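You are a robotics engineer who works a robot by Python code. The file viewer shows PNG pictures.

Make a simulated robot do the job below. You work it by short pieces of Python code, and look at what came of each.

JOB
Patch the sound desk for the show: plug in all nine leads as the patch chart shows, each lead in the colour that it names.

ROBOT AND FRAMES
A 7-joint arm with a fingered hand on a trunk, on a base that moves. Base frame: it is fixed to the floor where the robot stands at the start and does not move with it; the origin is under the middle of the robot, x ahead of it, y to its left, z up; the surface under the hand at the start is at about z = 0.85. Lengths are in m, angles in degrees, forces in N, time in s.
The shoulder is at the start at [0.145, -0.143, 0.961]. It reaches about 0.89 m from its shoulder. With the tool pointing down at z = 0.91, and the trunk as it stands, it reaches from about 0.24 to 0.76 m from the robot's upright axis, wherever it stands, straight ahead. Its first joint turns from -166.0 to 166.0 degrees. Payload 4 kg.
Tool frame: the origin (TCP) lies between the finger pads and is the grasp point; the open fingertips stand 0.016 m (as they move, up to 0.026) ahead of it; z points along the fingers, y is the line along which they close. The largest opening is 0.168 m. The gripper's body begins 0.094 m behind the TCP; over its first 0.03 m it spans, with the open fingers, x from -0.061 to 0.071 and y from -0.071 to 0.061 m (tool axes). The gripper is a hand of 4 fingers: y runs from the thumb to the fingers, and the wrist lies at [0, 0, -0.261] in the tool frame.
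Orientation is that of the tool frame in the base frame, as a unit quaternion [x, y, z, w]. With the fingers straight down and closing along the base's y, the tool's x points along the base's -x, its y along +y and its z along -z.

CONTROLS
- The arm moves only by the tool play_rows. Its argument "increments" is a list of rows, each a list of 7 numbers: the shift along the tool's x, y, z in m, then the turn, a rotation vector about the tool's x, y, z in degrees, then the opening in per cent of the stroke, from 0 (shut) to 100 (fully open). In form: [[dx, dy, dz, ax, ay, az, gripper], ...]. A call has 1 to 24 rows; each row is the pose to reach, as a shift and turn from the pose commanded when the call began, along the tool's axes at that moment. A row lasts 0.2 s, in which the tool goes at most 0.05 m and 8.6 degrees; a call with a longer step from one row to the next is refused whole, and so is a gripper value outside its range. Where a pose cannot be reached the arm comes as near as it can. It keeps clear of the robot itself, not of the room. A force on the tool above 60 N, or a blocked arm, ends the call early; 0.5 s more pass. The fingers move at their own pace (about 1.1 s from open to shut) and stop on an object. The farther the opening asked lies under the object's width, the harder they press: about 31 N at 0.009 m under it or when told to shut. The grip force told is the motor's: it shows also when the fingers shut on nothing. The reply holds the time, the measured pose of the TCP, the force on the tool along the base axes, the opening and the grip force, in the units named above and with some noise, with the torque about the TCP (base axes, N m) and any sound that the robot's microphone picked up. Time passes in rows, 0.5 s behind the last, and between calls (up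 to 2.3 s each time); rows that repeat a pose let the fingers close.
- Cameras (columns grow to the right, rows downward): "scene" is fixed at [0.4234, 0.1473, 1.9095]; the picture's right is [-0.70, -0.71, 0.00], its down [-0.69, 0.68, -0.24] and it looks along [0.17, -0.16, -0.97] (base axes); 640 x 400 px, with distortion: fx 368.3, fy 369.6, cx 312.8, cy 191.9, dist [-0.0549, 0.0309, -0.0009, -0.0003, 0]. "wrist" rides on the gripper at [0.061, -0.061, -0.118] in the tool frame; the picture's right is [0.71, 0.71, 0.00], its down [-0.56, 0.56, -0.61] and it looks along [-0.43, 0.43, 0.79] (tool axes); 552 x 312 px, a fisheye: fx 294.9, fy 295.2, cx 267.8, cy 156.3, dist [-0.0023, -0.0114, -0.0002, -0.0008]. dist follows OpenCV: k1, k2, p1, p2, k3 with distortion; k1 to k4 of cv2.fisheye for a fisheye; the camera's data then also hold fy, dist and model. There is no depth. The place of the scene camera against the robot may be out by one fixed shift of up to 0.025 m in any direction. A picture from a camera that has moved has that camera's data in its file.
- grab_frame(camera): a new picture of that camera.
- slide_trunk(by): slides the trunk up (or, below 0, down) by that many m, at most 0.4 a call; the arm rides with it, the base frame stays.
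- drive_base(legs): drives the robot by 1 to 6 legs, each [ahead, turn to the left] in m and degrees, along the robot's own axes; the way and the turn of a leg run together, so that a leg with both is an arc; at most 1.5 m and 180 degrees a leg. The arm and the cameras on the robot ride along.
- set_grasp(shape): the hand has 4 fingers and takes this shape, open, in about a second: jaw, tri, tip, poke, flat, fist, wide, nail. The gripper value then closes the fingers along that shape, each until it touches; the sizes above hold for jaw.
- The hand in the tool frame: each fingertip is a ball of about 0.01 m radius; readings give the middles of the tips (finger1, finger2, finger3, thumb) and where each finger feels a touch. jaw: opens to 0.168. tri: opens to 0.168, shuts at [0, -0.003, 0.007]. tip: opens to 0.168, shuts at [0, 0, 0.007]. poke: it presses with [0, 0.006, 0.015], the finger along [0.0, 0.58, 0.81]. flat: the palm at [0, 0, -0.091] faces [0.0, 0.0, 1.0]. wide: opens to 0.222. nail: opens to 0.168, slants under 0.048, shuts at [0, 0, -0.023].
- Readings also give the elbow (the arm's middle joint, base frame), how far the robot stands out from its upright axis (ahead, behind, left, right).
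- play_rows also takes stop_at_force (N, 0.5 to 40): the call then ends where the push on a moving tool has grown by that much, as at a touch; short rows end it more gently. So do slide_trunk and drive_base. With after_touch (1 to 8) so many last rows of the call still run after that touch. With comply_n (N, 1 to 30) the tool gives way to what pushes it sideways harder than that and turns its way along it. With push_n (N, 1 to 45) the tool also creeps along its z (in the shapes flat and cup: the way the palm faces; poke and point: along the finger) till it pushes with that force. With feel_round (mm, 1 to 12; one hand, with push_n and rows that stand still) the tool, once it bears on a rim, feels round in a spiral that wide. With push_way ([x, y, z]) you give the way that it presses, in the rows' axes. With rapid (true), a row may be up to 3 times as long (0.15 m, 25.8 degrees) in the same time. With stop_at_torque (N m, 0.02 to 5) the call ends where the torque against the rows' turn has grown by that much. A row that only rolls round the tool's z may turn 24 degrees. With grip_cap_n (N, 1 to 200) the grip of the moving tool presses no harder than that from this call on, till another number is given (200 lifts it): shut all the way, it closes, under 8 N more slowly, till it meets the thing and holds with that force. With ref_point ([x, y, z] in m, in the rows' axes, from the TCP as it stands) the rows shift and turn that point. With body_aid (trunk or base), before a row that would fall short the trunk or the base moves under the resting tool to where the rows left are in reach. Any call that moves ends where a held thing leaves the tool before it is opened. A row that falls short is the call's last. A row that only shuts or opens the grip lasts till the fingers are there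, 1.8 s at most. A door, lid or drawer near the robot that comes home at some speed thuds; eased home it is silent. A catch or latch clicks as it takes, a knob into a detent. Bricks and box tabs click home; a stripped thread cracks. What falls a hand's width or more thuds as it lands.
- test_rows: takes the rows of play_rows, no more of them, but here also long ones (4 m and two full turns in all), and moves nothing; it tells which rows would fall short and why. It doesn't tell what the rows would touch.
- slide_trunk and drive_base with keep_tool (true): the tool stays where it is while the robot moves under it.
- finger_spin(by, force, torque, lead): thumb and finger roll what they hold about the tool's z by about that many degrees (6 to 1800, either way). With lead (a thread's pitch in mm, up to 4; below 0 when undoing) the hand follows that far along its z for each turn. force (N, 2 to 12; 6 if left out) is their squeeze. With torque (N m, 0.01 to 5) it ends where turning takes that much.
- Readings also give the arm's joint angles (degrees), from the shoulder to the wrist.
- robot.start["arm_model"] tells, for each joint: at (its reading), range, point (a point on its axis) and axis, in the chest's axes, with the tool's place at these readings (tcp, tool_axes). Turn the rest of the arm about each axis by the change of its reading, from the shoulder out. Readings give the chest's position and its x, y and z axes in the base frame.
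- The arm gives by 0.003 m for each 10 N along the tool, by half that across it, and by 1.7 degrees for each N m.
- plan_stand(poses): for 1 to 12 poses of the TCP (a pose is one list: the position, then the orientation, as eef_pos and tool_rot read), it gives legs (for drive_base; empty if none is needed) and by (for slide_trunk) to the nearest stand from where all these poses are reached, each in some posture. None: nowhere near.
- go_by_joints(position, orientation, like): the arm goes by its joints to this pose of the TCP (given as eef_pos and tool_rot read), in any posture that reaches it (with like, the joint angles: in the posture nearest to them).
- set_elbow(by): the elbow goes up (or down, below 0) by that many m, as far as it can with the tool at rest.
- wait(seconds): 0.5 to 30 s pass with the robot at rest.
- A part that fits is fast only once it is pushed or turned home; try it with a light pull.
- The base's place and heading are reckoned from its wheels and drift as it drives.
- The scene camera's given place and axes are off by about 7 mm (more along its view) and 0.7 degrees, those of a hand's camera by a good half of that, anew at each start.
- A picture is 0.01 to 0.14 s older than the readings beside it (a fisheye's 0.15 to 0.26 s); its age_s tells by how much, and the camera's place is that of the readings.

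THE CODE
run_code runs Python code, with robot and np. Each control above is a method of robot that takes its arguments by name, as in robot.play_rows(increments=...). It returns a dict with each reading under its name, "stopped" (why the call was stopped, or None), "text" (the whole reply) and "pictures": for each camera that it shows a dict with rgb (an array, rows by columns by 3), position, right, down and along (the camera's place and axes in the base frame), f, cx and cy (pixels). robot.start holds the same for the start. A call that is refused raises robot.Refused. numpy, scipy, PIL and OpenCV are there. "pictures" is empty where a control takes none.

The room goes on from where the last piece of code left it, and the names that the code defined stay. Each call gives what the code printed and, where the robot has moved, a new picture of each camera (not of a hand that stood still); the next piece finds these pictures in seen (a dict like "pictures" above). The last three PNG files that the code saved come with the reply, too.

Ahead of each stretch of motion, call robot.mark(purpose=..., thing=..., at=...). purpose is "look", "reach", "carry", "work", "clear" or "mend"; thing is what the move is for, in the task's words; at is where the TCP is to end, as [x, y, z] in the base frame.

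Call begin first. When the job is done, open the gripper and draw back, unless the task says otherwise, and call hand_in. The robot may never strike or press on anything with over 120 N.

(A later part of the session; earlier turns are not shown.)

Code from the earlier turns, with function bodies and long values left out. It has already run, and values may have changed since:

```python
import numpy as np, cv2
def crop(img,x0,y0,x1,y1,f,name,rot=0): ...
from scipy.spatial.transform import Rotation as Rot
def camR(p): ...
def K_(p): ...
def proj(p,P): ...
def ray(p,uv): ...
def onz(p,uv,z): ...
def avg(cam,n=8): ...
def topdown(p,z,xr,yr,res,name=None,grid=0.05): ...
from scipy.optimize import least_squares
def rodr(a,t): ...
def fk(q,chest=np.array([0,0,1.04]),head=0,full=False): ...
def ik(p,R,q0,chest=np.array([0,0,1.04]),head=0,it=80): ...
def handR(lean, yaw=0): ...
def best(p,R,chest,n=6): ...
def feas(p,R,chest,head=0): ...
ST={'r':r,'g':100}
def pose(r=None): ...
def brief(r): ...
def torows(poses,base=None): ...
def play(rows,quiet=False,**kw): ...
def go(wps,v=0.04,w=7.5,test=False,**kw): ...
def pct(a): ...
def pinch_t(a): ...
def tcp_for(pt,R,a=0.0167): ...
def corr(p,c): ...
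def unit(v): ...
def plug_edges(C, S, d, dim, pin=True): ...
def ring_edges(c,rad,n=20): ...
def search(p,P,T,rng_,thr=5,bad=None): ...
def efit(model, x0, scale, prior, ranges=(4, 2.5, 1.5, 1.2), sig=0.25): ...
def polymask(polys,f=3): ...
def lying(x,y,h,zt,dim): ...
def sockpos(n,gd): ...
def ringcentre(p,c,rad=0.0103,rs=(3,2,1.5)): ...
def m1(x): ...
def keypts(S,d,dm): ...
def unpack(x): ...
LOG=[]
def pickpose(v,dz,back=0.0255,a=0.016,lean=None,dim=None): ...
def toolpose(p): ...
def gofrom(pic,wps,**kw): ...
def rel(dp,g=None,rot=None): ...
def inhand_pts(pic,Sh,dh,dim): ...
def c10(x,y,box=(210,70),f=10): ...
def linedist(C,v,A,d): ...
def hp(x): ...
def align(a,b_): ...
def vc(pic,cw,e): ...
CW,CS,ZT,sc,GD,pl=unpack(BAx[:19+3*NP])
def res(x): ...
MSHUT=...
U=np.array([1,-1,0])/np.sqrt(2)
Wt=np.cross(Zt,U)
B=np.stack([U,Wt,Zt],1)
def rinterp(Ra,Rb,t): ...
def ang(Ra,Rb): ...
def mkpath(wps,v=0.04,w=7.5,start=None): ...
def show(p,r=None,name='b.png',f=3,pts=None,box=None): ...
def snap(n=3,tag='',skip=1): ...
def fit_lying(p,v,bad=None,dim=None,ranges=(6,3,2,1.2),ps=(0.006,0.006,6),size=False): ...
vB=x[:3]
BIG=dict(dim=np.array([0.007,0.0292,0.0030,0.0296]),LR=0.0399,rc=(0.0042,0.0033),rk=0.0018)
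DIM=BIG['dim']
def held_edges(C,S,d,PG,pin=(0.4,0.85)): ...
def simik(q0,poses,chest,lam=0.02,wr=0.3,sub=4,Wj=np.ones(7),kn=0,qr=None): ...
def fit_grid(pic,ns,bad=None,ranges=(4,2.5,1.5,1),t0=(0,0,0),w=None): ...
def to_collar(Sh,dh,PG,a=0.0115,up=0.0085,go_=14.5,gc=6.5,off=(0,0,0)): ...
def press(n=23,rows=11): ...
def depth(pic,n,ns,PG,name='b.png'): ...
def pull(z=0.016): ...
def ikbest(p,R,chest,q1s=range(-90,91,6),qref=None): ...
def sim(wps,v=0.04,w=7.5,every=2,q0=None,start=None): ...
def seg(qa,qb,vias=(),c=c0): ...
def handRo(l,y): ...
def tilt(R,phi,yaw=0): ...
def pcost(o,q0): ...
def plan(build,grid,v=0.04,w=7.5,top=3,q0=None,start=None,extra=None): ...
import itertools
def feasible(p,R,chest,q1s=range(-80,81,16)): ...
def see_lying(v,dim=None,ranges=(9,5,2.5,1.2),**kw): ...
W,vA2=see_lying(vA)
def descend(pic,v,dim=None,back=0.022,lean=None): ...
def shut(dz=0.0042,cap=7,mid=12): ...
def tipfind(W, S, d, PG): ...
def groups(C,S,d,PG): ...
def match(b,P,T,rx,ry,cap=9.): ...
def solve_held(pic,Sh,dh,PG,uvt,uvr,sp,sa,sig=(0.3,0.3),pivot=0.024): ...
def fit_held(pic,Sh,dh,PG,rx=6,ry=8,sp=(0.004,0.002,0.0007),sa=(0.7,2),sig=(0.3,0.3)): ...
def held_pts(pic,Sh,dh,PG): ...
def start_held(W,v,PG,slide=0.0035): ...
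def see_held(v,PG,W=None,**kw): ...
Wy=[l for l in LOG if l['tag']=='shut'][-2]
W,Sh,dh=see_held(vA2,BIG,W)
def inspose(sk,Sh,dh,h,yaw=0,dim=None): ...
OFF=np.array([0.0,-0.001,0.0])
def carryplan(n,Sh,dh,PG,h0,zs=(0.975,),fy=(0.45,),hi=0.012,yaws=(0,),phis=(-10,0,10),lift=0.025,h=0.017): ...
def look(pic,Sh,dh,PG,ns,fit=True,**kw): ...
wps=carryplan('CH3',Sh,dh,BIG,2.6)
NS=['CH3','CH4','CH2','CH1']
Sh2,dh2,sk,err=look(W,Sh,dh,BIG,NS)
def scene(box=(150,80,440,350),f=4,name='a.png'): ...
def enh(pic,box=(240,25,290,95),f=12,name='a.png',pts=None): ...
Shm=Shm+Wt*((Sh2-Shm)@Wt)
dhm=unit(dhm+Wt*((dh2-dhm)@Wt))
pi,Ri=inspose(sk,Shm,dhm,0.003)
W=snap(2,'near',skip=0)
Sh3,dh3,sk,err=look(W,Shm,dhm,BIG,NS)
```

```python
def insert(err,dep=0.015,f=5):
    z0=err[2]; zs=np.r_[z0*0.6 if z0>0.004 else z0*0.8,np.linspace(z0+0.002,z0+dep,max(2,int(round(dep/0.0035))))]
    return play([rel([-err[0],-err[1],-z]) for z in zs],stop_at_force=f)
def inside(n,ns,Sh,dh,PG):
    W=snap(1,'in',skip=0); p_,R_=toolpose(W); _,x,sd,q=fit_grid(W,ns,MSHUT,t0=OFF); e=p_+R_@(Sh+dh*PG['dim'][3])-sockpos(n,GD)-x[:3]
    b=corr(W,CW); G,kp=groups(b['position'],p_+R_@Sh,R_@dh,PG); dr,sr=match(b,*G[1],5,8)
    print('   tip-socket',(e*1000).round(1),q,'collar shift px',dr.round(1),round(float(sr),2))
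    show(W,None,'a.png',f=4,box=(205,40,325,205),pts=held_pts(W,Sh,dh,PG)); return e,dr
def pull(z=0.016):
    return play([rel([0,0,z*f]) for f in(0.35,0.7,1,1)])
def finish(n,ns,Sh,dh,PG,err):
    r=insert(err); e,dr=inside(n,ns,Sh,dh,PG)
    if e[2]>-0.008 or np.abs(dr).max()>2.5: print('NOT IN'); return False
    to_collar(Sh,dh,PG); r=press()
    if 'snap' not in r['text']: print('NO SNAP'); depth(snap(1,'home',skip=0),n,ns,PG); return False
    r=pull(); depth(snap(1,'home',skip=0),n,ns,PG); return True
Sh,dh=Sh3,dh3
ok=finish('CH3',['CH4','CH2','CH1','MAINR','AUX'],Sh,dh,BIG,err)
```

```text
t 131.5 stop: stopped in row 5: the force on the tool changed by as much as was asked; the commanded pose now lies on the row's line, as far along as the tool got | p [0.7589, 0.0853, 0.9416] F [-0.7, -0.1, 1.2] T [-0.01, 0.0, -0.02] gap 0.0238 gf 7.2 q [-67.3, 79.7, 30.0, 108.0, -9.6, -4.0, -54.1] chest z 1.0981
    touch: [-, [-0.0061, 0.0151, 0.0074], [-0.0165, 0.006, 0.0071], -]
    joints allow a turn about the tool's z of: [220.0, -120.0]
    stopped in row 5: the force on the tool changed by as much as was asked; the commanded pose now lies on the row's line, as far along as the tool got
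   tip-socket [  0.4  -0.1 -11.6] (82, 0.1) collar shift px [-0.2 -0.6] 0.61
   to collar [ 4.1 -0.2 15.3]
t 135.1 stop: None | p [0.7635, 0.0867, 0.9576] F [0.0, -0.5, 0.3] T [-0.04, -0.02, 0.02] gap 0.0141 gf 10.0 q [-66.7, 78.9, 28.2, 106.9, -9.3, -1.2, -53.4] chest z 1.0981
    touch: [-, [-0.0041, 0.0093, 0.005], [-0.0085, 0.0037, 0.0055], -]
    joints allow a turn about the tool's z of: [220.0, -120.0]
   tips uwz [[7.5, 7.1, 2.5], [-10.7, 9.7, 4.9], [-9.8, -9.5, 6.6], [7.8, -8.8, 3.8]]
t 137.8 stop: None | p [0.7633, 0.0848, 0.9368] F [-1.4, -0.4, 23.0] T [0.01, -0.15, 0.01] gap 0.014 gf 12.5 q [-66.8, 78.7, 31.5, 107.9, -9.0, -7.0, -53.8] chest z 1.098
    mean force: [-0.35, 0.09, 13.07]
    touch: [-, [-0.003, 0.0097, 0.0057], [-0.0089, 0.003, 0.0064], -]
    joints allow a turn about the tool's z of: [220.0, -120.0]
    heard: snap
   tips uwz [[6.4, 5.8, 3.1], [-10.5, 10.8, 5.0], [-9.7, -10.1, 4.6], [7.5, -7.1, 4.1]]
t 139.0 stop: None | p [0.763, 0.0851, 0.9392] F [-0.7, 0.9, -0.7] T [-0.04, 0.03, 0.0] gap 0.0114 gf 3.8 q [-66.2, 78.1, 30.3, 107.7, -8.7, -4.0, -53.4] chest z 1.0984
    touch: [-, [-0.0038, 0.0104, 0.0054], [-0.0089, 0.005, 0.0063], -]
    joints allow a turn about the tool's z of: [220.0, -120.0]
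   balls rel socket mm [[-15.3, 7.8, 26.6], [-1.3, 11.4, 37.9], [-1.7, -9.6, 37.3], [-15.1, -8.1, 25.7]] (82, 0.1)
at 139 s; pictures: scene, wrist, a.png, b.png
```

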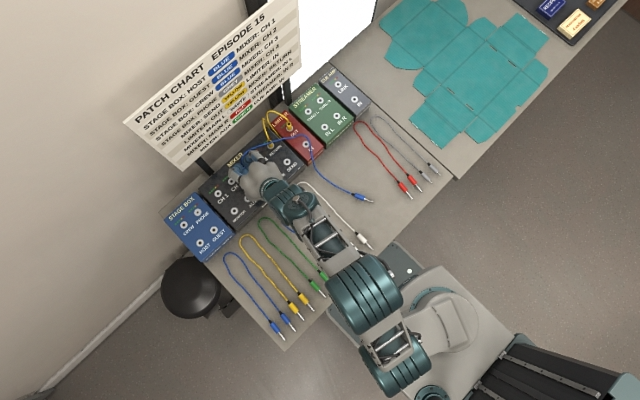

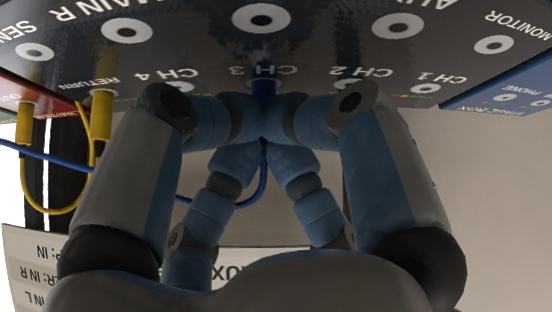

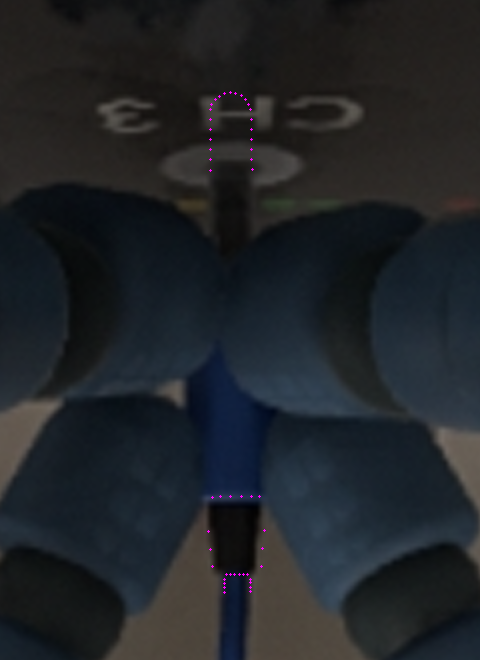

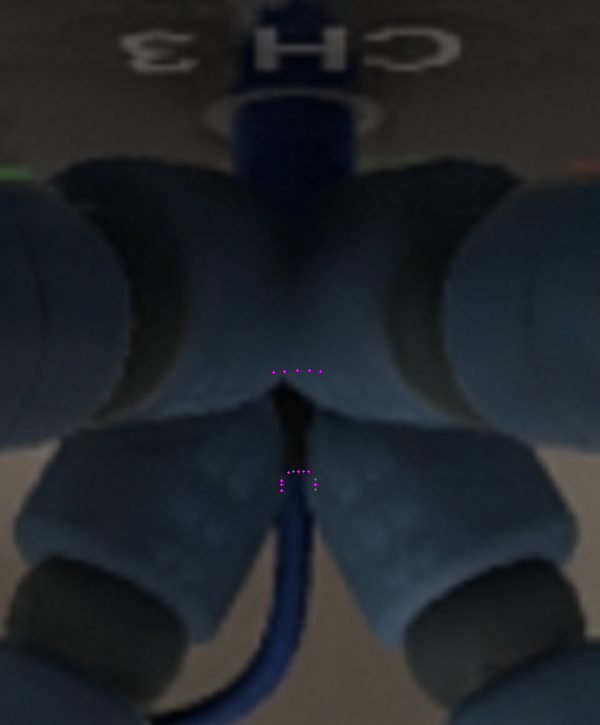

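```python
def scene_plug(S,tip,rear,dim=None):
    dim=DIM if dim is None else dim; s_=corr(S,CS); a,c=onz(s_,[tip,rear],ZT+dim[0]); d=unit(c-a); h=np.degrees(np.arctan2(d[1],d[0]))
    mid=(a+c)/2; L=np.linalg.norm(c-a); v=np.r_[(mid+d*(dim[3]-(dim[3]+dim[1]+0.0107)/2))[:2],h]
    v2,sd,q=fit_lying(S,v,None,dim,ranges=(1.5,1,1),ps=(0.003,0.003,1.5)); print('   scene plug',v,round(L,3),'->',v2,q); return v2
S=avg('scene',1); vB=scene_plug(S,c10(893,486,(150,80),4),c10(808,455,(150,80),4))
s_=corr(S,CS); show(s_,None,'a.png',f=10,box=(330,175,390,220),pts=proj(s_,plug_edges(s_['position'],*lying(*vB,ZT,DIM),DIM)[0]))
def backplan(v,dim=None,g=21.8,dz=0.04,fys=(0.5,),zs=(0.985,),phis=(-20,-10,0,10,20),lean=None,back=(-0.07,0,0.045),yaw0=0):
    p0,R0_=pose(); pB,RB=pickpose(v,dz,0.022,0.015,lean,dim); bk=rodr([0,0,1],np.radians(yaw0))@np.array(back)
    def build(z,f,ph):
        a=p0+bk; m=a+(pB-a)*[0.55,f,0]; m[2]=z; hm=(v[2]+yaw0)/2
        return [(p0+bk*0.07,R0_,g,0.005),(a,handR(-40,yaw0),g,0.035),(m,tilt(handR(8,hm),ph,hm),g),(pB,RB,g)]
    return plan(build,list(itertools.product(zs,fys,phis)),top=2)[0]
def leave(wps,g=21.8,v=0.04,w=7.5):
    p0,R0_=pose(); ps=[(p0,R0_,g)]+[(a,b_,g) for a,b_,c in mkpath(wps,v,w)]
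    if len(ps)>24:
        k=max(5,len(ps)-24); r=play(torows(ps[:k]))
        if r['stopped']: return r
        return play(torows(ps[k:]))
    return play(torows(ps))
wps=backplan(vB,fys=(0.4,0.7))
```

```text
scene plug [ 0.4828 -0.1061 24.9439] 0.065 -> [ 0.4832 -0.105  24.2137] (33, 0.14)
   cost 341 (0.985, 0.4, -20) rows 17 end [ -27.   32.   45.   94.   68.   69. -133.    0.] max|q5| 68.0 min q4 94.0 max q6 69.0 err 0.0
   cost 342 (0.985, 0.4, -10) rows 17 end [ -25.   29.   44.   96.   67.   69. -131.    0.] max|q5| 67.0 min q4 94.0 max q6 70.0 err 0.0
at 139 s; pictures: a.png
```

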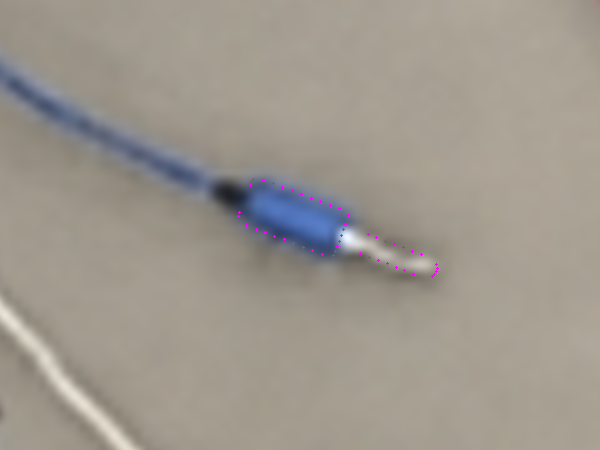

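```python
r=play([rel([0,0,z]) for z in(0.002,0.004,0.004)])
wps=backplan(vB,fys=(0.45,),phis=(-10,0))
robot.mark(purpose='reach',thing='second plug of the blue lead for CREW',at=(wps[-1][0]-[0,0,0.04]).round(3).tolist())
r=leave(wps)
W,vB2=see_lying(vB); S=scene()
```

```text
t 140.0 stop: stopped in row 3: the held thing left the tool; the commanded pose is now the measured one | p [0.7628, 0.0853, 0.943] F [-0.4, 0.5, 1.0] T [0.03, -0.04, -0.01] gap 0.0101 gf 0.1 q [-66.2, 78.2, 29.9, 107.8, -8.8, -3.9, -53.4] chest z 1.0985
    touch: [-, [-0.0052, 0.0098, 0.0083], [-0.009, 0.0056, 0.0085], -]
    joints allow a turn about the tool's z of: [220.0, -120.0]
    stopped in row 3: the held thing left the tool; the commanded pose is now the measured one
   cost 342 (0.985, 0.45, -10) rows 17 end [ -25.   29.   44.   96.   67.   69. -131.    0.] max|q5| 67.0 min q4 94.0 max q6 70.0 err 0.0
   cost 360 (0.985, 0.45, 0) rows 17 end [ -23.   26.   43.   98.   65.   69. -128.    0.] max|q5| 65.0 min q4 93.0 max q6 75.0 err 0.0
t 144.5 stop: None | p [0.4967, -0.0997, 0.9141] F [0.3, 0.6, -0.2] T [0.04, -0.02, 0.0] gap 0.0374 gf 0.1 q [-24.2, 27.3, 44.2, 96.4, 67.1, 69.2, -130.7] chest z 1.0986
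    joints allow a turn about the tool's z of: [320.0, -70.0]
   plug [ 0.4815 -0.1074 23.6523] was [ 0.4832 -0.105  24.2137] (33, 0.3)
at 145 s; pictures: scene, wrist, b.png, a.png
```

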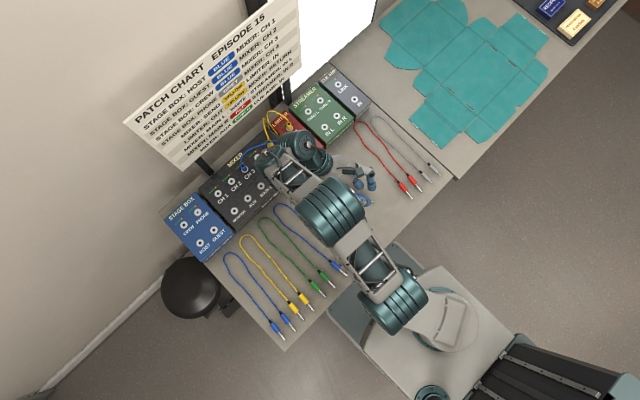

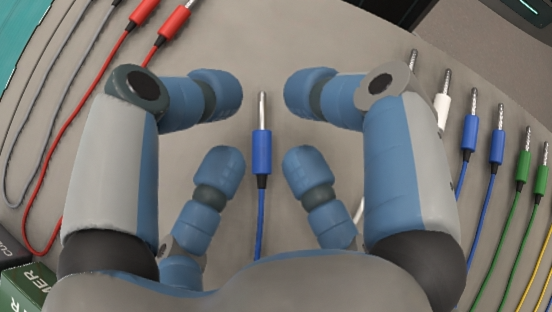

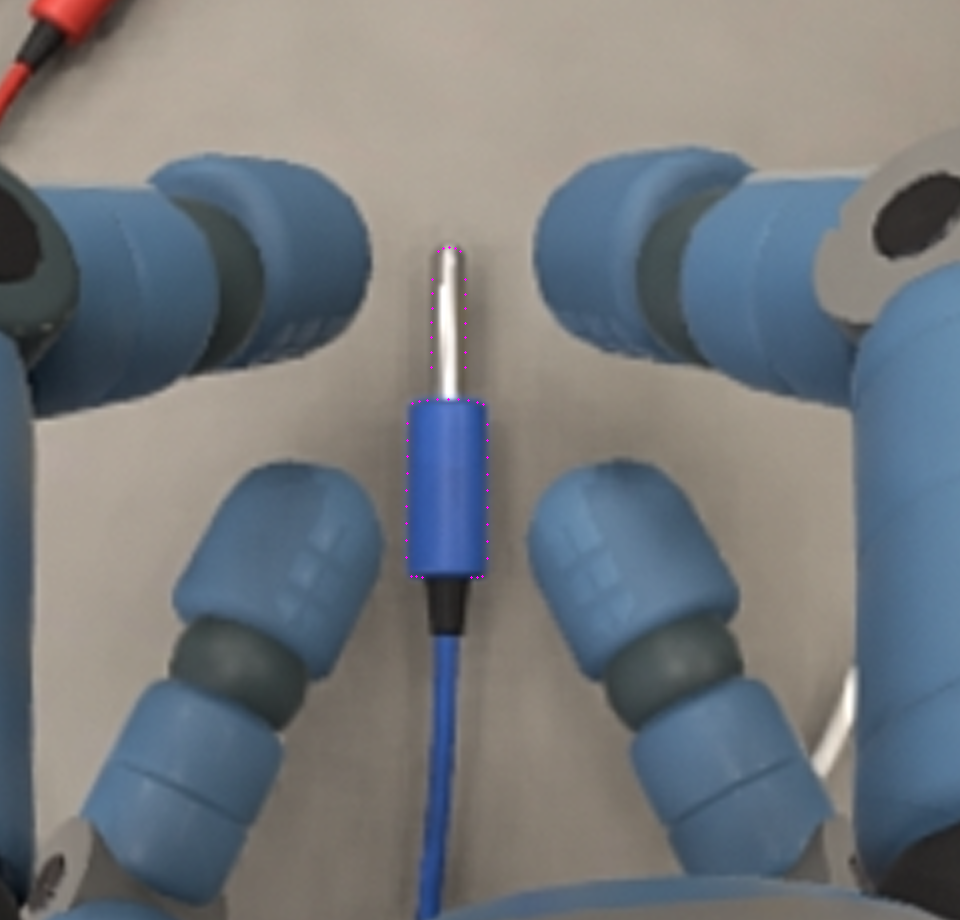

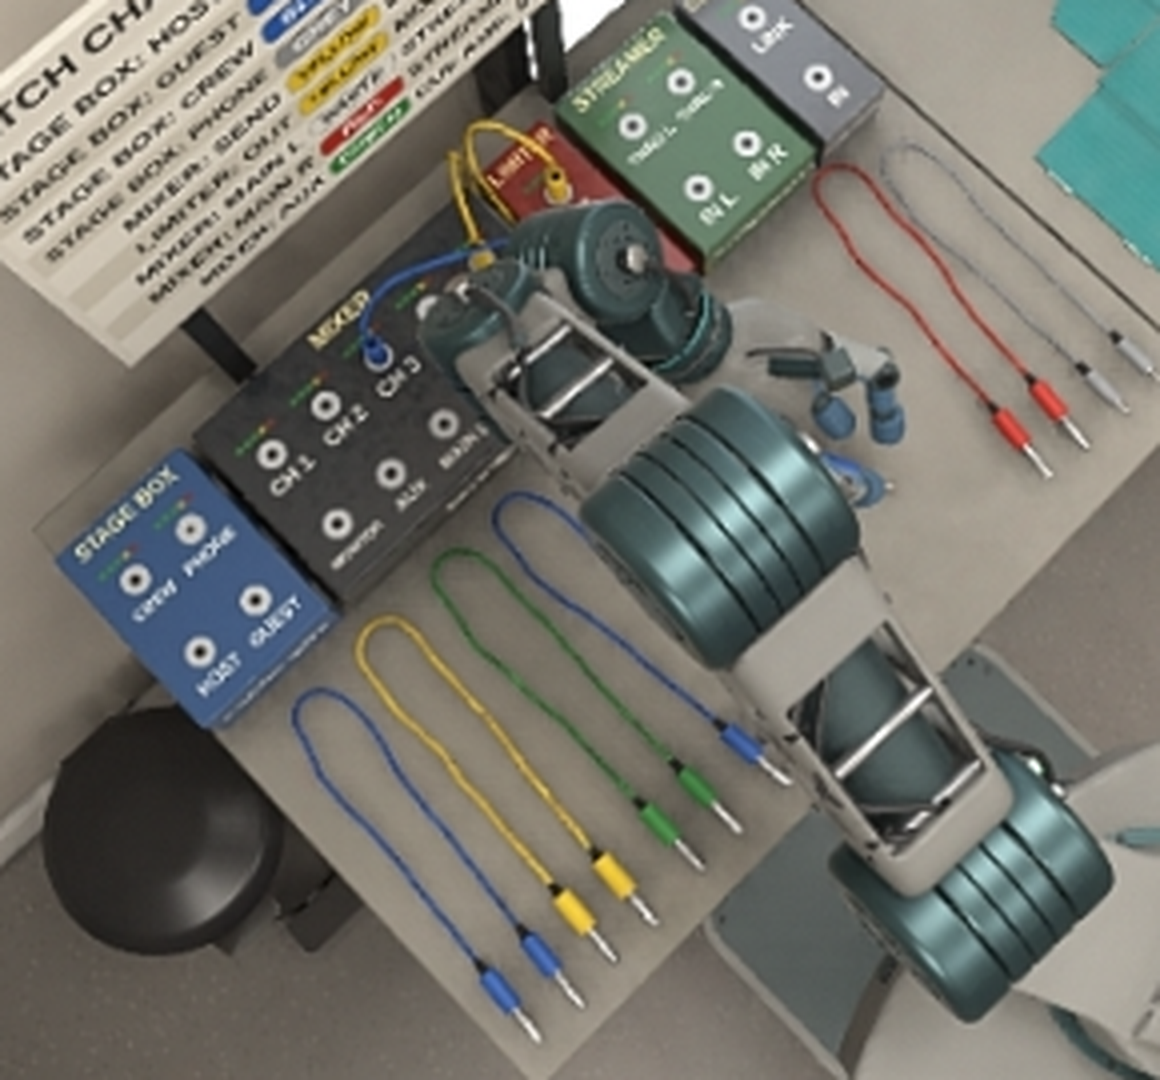

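```python
def shut(dz=0.0042,cap=7):
    r=play([rel([0,0,-dz/2]),rel([0,0,-dz],0),rel([0,0,-dz],0)],grip_cap_n=cap); print('   tips uwz',(np.array(r['fingertips'])@B*1000).round(1).tolist()); return r
def see_held(v,PG,W=None,skip=2,**kw):
    W=W or snap(1,'shut',skip=skip); Sh,dh=fit_held(W,*start_held(W,v,PG),PG,**kw)
    show(W,None,'a.png',f=6,box=(220,50,310,200),pts=held_pts(W,Sh,dh,PG)); return W,Sh,dh
r=descend(W,vB2); r=shut()
W,Sh,dh=see_held(vB2,BIG)
def carryplan2(n,Sh,dh,PG,vias,yaw=0,phis=(-10,0,10),lift=0.025,h=0.017,pre=(-0.03,0,0.03)):
    p0,R0_=pose(); sk=sockpos(n,GD)+OFF
    def build(ph):
        pi,Ri=inspose(sk,Sh,dh,h,yaw,PG['dim'])
        return [(p0+[0.002,0,lift],R0_,0,0.012)]+[(np.array(p),tilt(handR(l,y),ph if i==0 else 0,y),0) for i,(p,l,y) in enumerate(vias)]+[(pi+pre,handR(-42,yaw),0),(pi,Ri,0,0.02)]
    return plan(build,[(p,) for p in phis],v=0.035,w=6.5,top=2)[0]
wps=carryplan2('CREW',Sh,dh,BIG,[([0.54,0.03,1.01],10,15),([0.64,0.22,1.04],-25,5)],pre=(-0.025,-0.008,0.04))
```

```text
t 147.2 stop: stopped in row 10: the force on the tool changed by as much as was asked; the commanded pose now lies on the row's line, as far along as the tool got | p [0.4974, -0.1012, 0.879] F [0.2, 0.0, 0.8] T [0.03, -0.04, 0.01] gap 0.0364 gf 0.1 q [-26.9, 32.6, 48.4, 95.7, 58.7, 66.3, -123.2] chest z 1.0985
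    touch: [-, [-0.0053, 0.0284, 0.0184], [-0.0277, 0.0061, 0.0173], -]
    joints allow a turn about the tool's z of: [320.0, -80.0]
    stopped in row 10: the force on the tool changed by as much as was asked; the commanded pose now lies on the row's line, as far along as the tool got
t 148.3 stop: None | p [0.4976, -0.0998, 0.8765] F [-0.2, -0.4, 1.2] T [-0.02, 0.03, 0.01] gap 0.0164 gf 0.1 q [-27.1, 32.8, 48.8, 95.5, 58.1, 66.1, -122.6] chest z 1.0985
    touch: [-, [-0.0061, 0.0202, 0.0126], [-0.02, 0.0058, 0.0133], -]
    joints allow a turn about the tool's z of: [320.0, -80.0]
   tips uwz [[12.0, 11.5, 7.2], [-14.4, 15.2, 5.0], [-15.2, -15.1, 6.4], [11.7, -11.7, 7.1]]
   tip px [263.3  69.8] [0.6 5.8] 0.72 rear px [263.9 188.8] [0.8 6.6] 0.72
   held: moved [-3.6  0.4  0.2] pitch,yaw [-0.2 -0.1] res [-0.  -0.2 -0.   0.1] tip uwz [19.6 -0.1 45.8] beta 44.8
   cost 264 (-10,) rows 21 end [-75.  51.  34.  93.  16.  10. -31.   0.] max|q5| 62.0 min q4 93.0 max q6 69.0 err 0.0
   cost 279 (0,) rows 21 end [-79.  57.  36.  89.  16.  11. -32.   0.] max|q5| 62.0 min q4 89.0 max q6 76.0 err 0.0
at 149 s; pictures: scene, wrist, a.png
```

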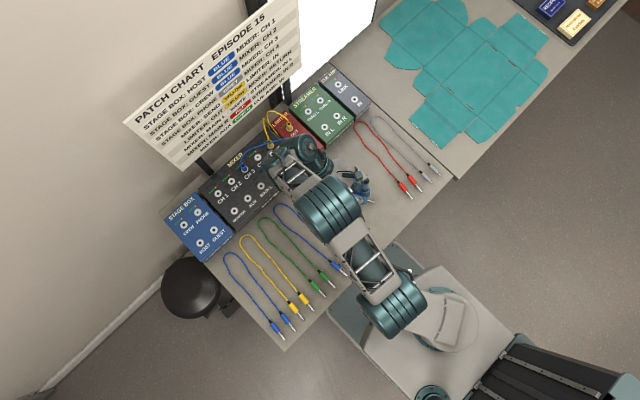

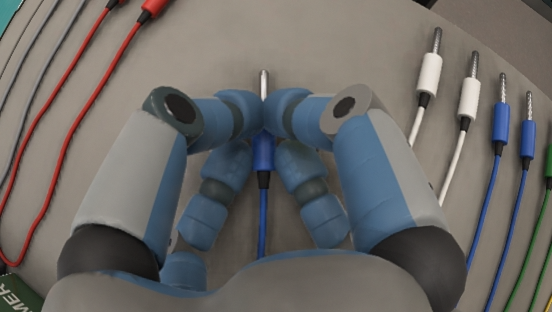

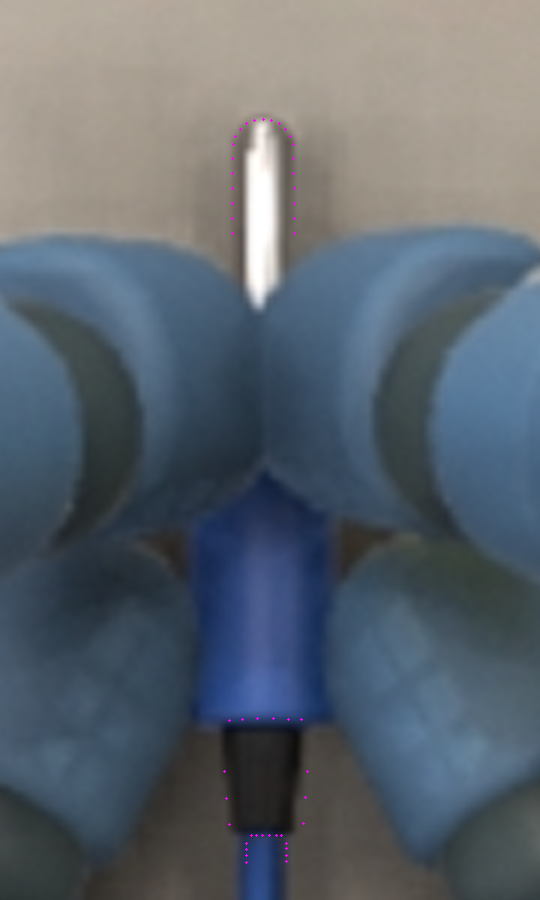

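```python
r=robot.wait(seconds=1.0); ST['r']=r; brief(r); print((np.array(r['fingertips'])@B*1000).round(1).tolist())
W,Sh,dh=see_held(vB2,BIG,skip=0)
assert r['finger_force']>5
wps=carryplan2('CREW',Sh,dh,BIG,[([0.54,0.03,1.01],10,15),([0.64,0.22,1.04],-25,5)],pre=(-0.025,-0.008,0.04),phis=(-10,))
robot.mark(purpose='carry',thing='blue lead, second plug, to STAGE BOX CREW',at=wps[-1][0].round(3).tolist())
r=go(wps,v=0.035,w=6.5)
W=snap(1,'over'); NS=['CREW','PHONE','CH1','CH2']
Sh2,dh2,sk,err=look(W,Sh,dh,BIG,NS); S=scene(name='c.png')
```

```text
t 149.7 stop: None | p [0.4977, -0.0998, 0.8761] F [-0.7, -0.1, 0.1] T [0.03, -0.01, -0.01] gap 0.0095 gf 6.8 q [-27.1, 32.8, 48.9, 95.5, 58.0, 66.1, -122.5] chest z 1.0985
    mean force: [0.07, 0.24, -0.04]
    touch: [-, [-0.0053, 0.0148, 0.0074], [-0.015, 0.0062, 0.0073], -]
[[6.2, 6.9, 7.5], [-13.6, 14.1, 4.9], [-13.8, -13.4, 4.9], [6.9, -6.9, 6.8]]
   tip px [264.6  68.4] [1.8 4.8] 0.77 rear px [262.5 187.4] [-0.6  5.4] 0.73
   held: moved [-3.  -0.   0.2] pitch,yaw [-0.2  1.1] res [-0.  -0.2  0.   0.1] tip uwz [20.4  0.6 46. ] beta 44.8
   cost 267 (-10,) rows 21 end [-75.  50.  34.  93.  18.  11. -31.   0.] max|q5| 61.0 min q4 93.0 max q6 69.0 err 0.0
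t 155.0 stop: None | p [0.7565, 0.308, 0.968] F [0.3, 0.1, -0.6] T [0.01, 0.0, 0.0] gap 0.0094 gf 6.8 q [-74.0, 49.5, 34.0, 93.5, 18.4, 9.7, -31.1] chest z 1.0983
    touch: [-, [-0.0064, 0.015, 0.0071], [-0.0154, 0.0058, 0.0071], -]
    joints allow a turn about the tool's z of: [210.0, -140.0]
   tip px [265.9  67.8] [ 1.4 -0.6] 0.83 rear px [262.5 186.6] [ 0.  -0.8] 0.6
   held: moved [ 0.4  0.2 -0. ] pitch,yaw [-0.   0.7] res [-0.   0.  -0.   0.2] tip uwz [20.7  1.4 46.3] beta 44.8
   grid [ 1.6 -0.9 -0.4] sd [0.28 0.05 0.15] [0.11 0.   0.12] (92, 0.06) | tip-socket mm [-1.4 -1.2 16.2] axis [ 0.008  0.012 -1.   ]
at 157 s; pictures: scene, wrist, a.png, b.png, c.png
```

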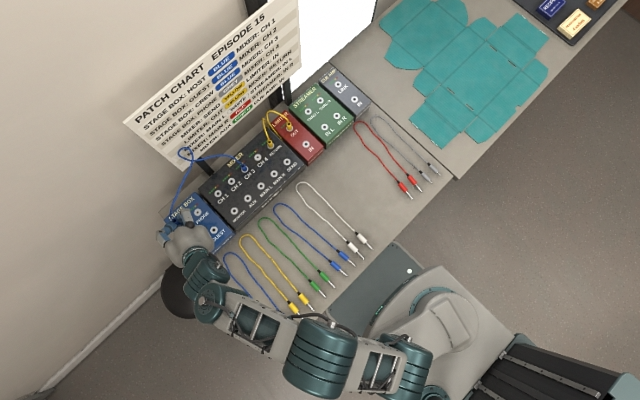

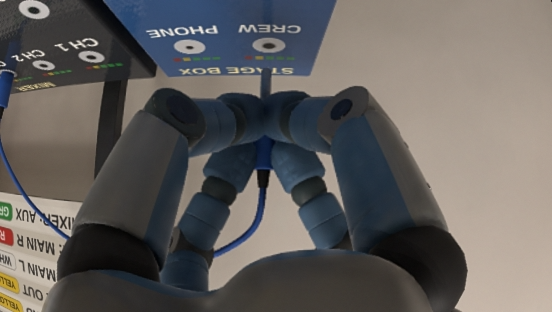

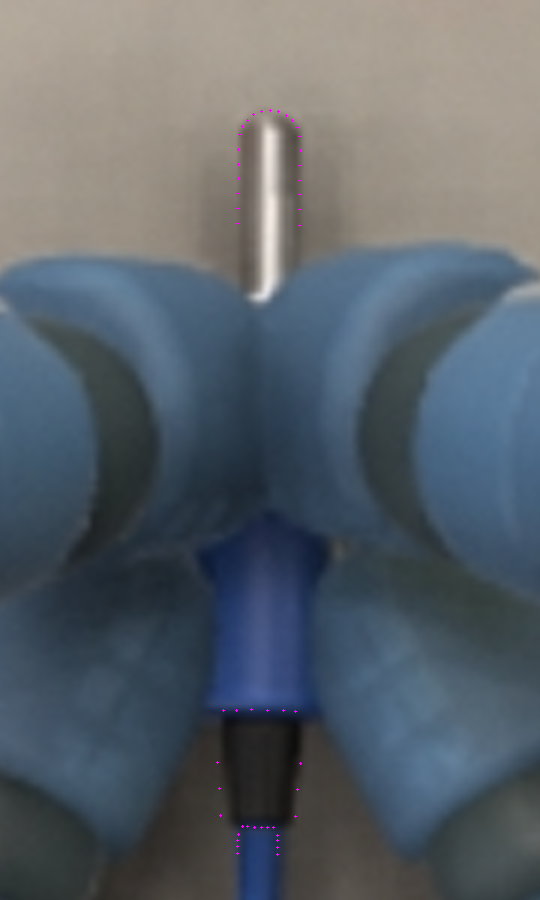

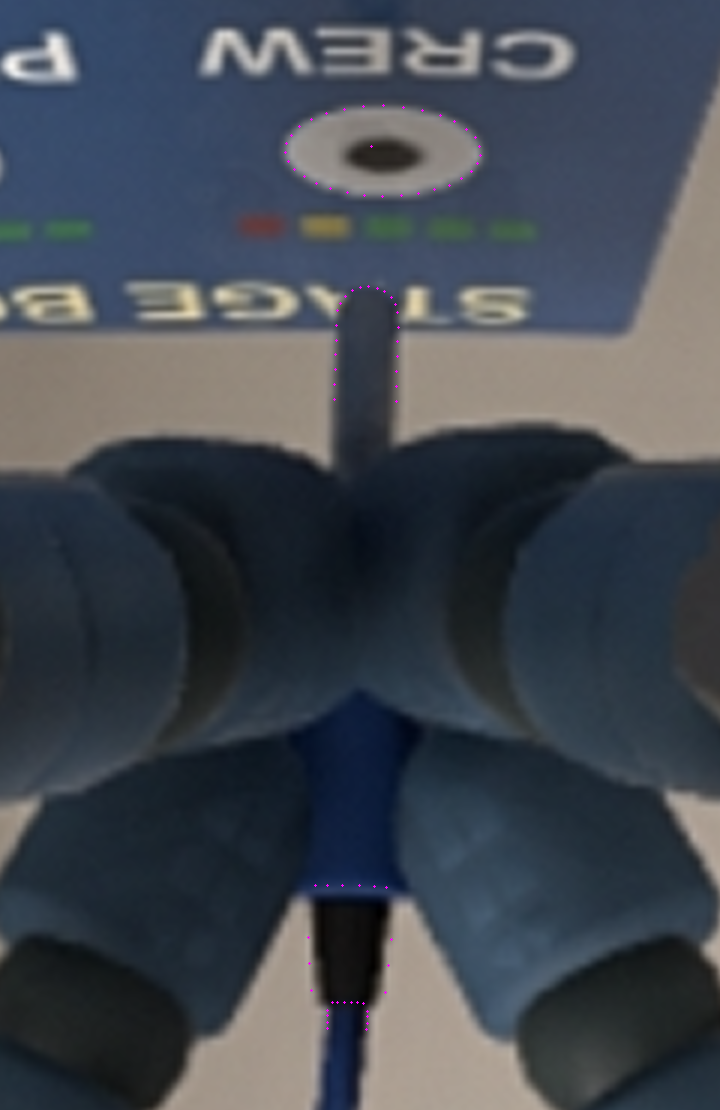

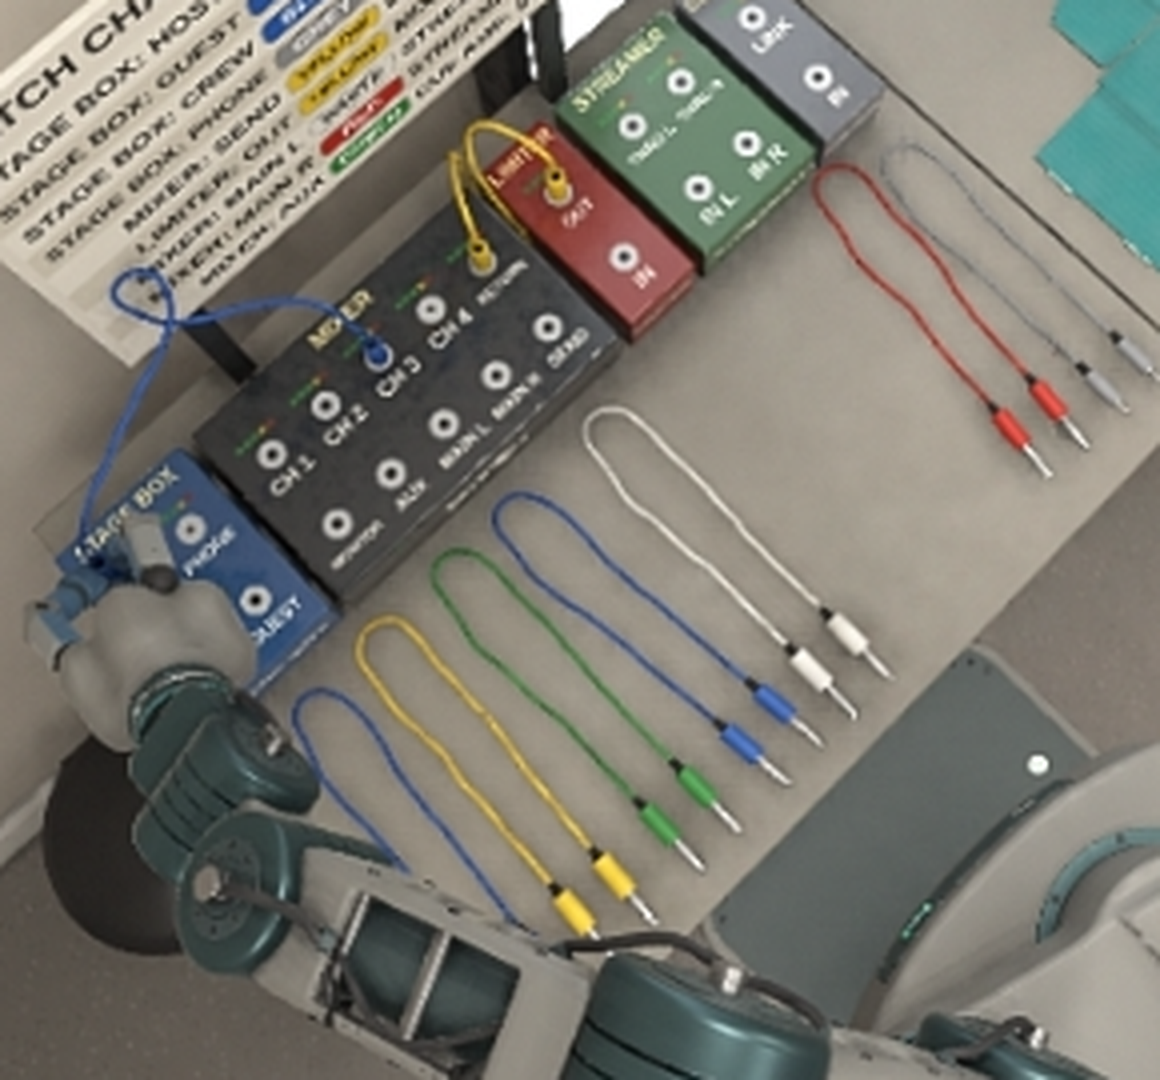

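```python
def to_collar(Sh,dh,PG,a=0.0108,up=0.0085,go_=14.5,gc=0,off=(0,0,0),cap=10):
    _,R=pose(); fz=max(0,ST['r']['wrist_force'][2])
    D=R@(Sh-dh*(PG['dim'][1]+up)-pinch_t(a))+[0,0,0.00035*fz]+off; print('   to collar',(D*1000).round(1))
    r=play([rel([0,0,0],go_),rel(D*[0.3,0.5,0.7],go_),rel(D,go_),rel(D,gc)],grip_cap_n=cap); print('   tips uwz',(np.array(r['fingertips'])@B*1000).round(1).tolist()); return r
def pull(z=0.018):
    return play([rel([0,0,z*f]) for f in(0.35,0.7,1,1)])
def close_in(W,Sh,dh,sk,PG,ns,yaw=0,h=0.003,**kw):
    pi,Ri=inspose(sk,Sh,dh,h,yaw,PG['dim']); r=gofrom(W,[(pi,Ri,0)],v=0.008)
    W=snap(1,'near',skip=1); out=look(W,Sh,dh,PG,ns,**kw); enh(W,pts=held_pts(W,out[0],out[1],PG),name='c.png'); return (W,)+out
robot.mark(purpose='work',thing='blue lead, second plug, into STAGE BOX CREW',at=[0.758,0.31,0.937])
W,Sh,dh,sk,err=close_in(W,Sh2,dh2,sk,BIG,NS)
if np.hypot(*err[:2])<0.0016: ok=finish('CREW',['PHONE','CH1','HOST','GUEST','MON'],Sh,dh,BIG,err)
```

```text
t 159.1 stop: None | p [0.7581, 0.3107, 0.9538] F [-0.5, -0.2, -0.3] T [-0.02, -0.02, 0.0] gap 0.0094 gf 6.7 q [-73.5, 48.5, 36.1, 92.7, 19.0, 9.3, -30.8] chest z 1.0983
    touch: [-, [-0.0055, 0.0145, 0.0081], [-0.0149, 0.0056, 0.0071], -]
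    joints allow a turn about the tool's z of: [210.0, -150.0]
   tip px [265.9  68. ] [0.  0.2] 0.7 rear px [262.7 186.7] [0.2 0. ] 0.65
   held: moved [-0.   0.1  0. ] pitch,yaw [-0.2 -0.1] res [ 0.  -0.1 -0.   0.1] tip uwz [20.5  1.4 46.5] beta 44.6
   grid [ 1.2 -1.6  0.4] sd [0.3  0.05 0.14] [-0.01 -0.    0.05] (90, 0.09) | tip-socket mm [-0.3  0.5  2.6] axis [ 0.002 -0.002 -1.   ]
t 163.0 stop: None | p [0.7579, 0.3109, 0.9389] F [-0.2, 0.1, 5.6] T [0.0, -0.07, 0.01] gap 0.0095 gf 7.2 q [-73.4, 48.4, 37.9, 93.3, 18.9, 6.7, -30.0] chest z 1.0984
    touch: [-, [-0.006, 0.0149, 0.0068], [-0.0147, 0.0065, 0.0066], -]
    joints allow a turn about the tool's z of: [210.0, -150.0]
   tip-socket [  0.6   0.1 -12.1] (100, 0.12) collar shift px [-0.2  0.4] 0.58
   to collar [ 5.3 -0.2 19.2]
t 167.7 stop: None | p [0.764, 0.3094, 0.9552] F [-0.4, -0.3, 0.3] T [0.02, -0.02, 0.0] gap 0.0068 gf 5.1 q [-72.3, 47.3, 36.5, 91.6, 19.2, 10.1, -31.3] chest z 1.0983
    touch: [-, [-0.0017, 0.0101, 0.0098], [-0.0099, 0.0054, 0.0073], -]
    joints allow a turn about the tool's z of: [210.0, -150.0]
   tips uwz [[7.9, 7.4, 7.6], [-11.9, 11.5, 5.5], [-12.2, -12.2, 6.0], [6.9, -7.4, 7.5]]
t 170.1 stop: None | p [0.7623, 0.3111, 0.9342] F [-2.4, -0.1, 20.9] T [0.01, -0.22, -0.03] gap 0.0075 gf 4.7 q [-72.6, 47.3, 39.3, 93.0, 19.4, 4.8, -29.6] chest z 1.0974
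    mean force: [-2.2, -0.14, 11.77]
    touch: [-, [-0.001, 0.0107, 0.0089], [-0.0109, 0.0004, 0.0091], -]
    joints allow a turn about the tool's z of: [200.0, -150.0]
    heard: snap
   tips uwz [[7.1, 6.4, 6.2], [-11.9, 11.5, 5.5], [-11.2, -10.9, 6.0], [6.3, -6.6, 5.9]]
t 171.6 stop: None | p [0.7625, 0.3105, 0.939] F [-0.8, -0.1, -0.1] T [-0.02, 0.06, -0.02] gap 0.0061 gf 7.3 q [-71.9, 46.8, 38.0, 92.7, 19.0, 7.6, -30.3] chest z 1.0976
    touch: [-, [-0.0041, 0.0098, 0.007], [-0.0083, 0.004, 0.0078], -]
    joints allow a turn about the tool's z of: [210.0, -150.0]
   balls rel socket mm [[-14.1, 6.3, 24.7], [-1.8, 10.9, 37.2], [-2.8, -10.0, 37.2], [-13.8, -6.7, 25.9]] (97, 0.12)
at 172 s; pictures: scene, wrist, c.png, a.png, b.png
```

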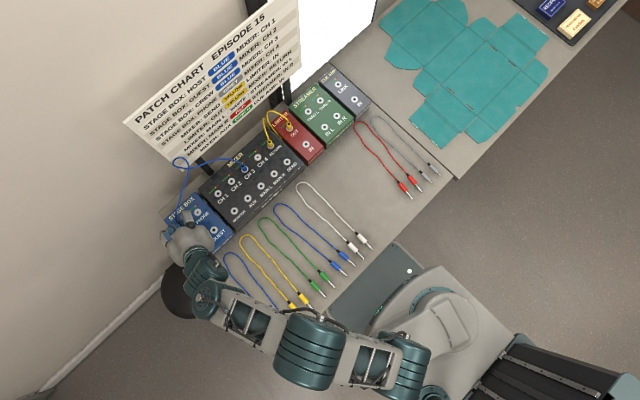

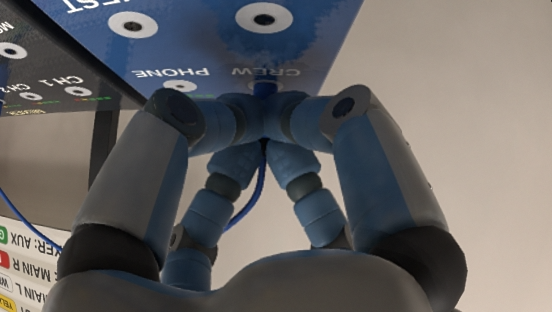

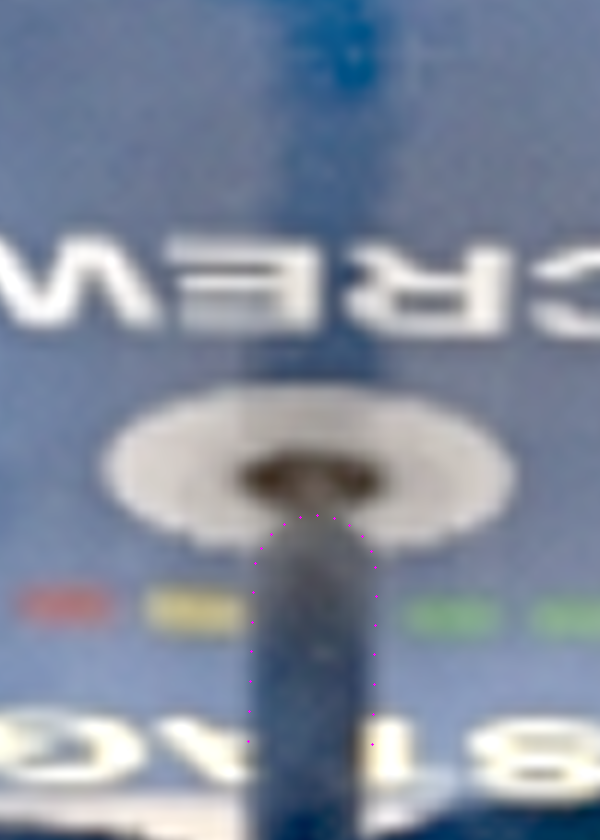

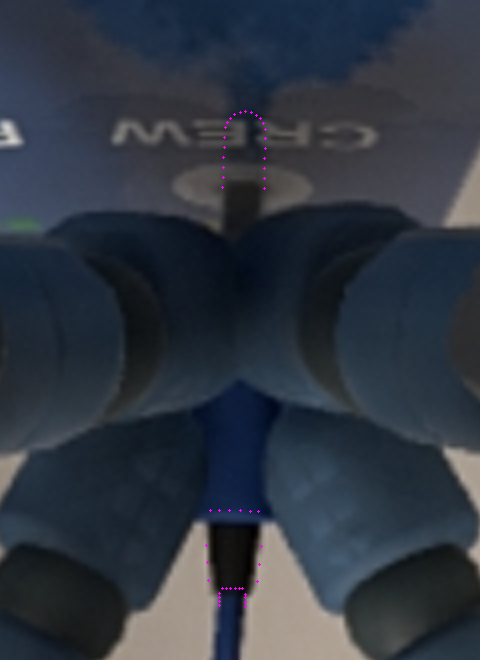

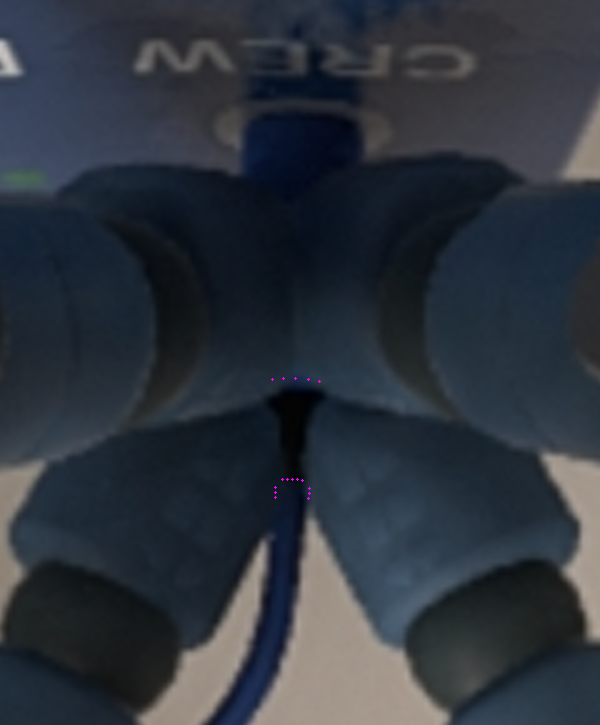

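```python
r=play([rel([0,0,z]) for z in(0.002,0.0035,0.0035)])
Wg=[l for l in LOG if l['tag']=='shut'][-3]; b=corr(Wg,CW)
show(b,None,'a.png',f=10,box=(10,60,110,170))
S=avg('scene',2); s_=corr(S,CS); topdown(s_,ZT+0.005,(0.33,0.70),(-0.38,-0.15),0.0004,'b.png',grid=0.02)
print(Wg['r']['eef_pos'])
```

```text
t 172.7 stop: None | p [0.7625, 0.3107, 0.943] F [-3.5, -0.8, -0.3] T [0.01, 0.09, 0.01] gap 0.0046 gf 4.2 q [-71.9, 46.7, 37.5, 92.7, 19.2, 8.1, -30.4] chest z 1.0978
    touch: [-, [-0.0037, 0.0098, 0.0079], [-0.0089, 0.002, 0.0074], -]
    joints allow a turn about the tool's z of: [210.0, -150.0]
[0.4231, -0.1356, 0.8746]
at 173 s; pictures: scene, wrist, a.png, b.png
```

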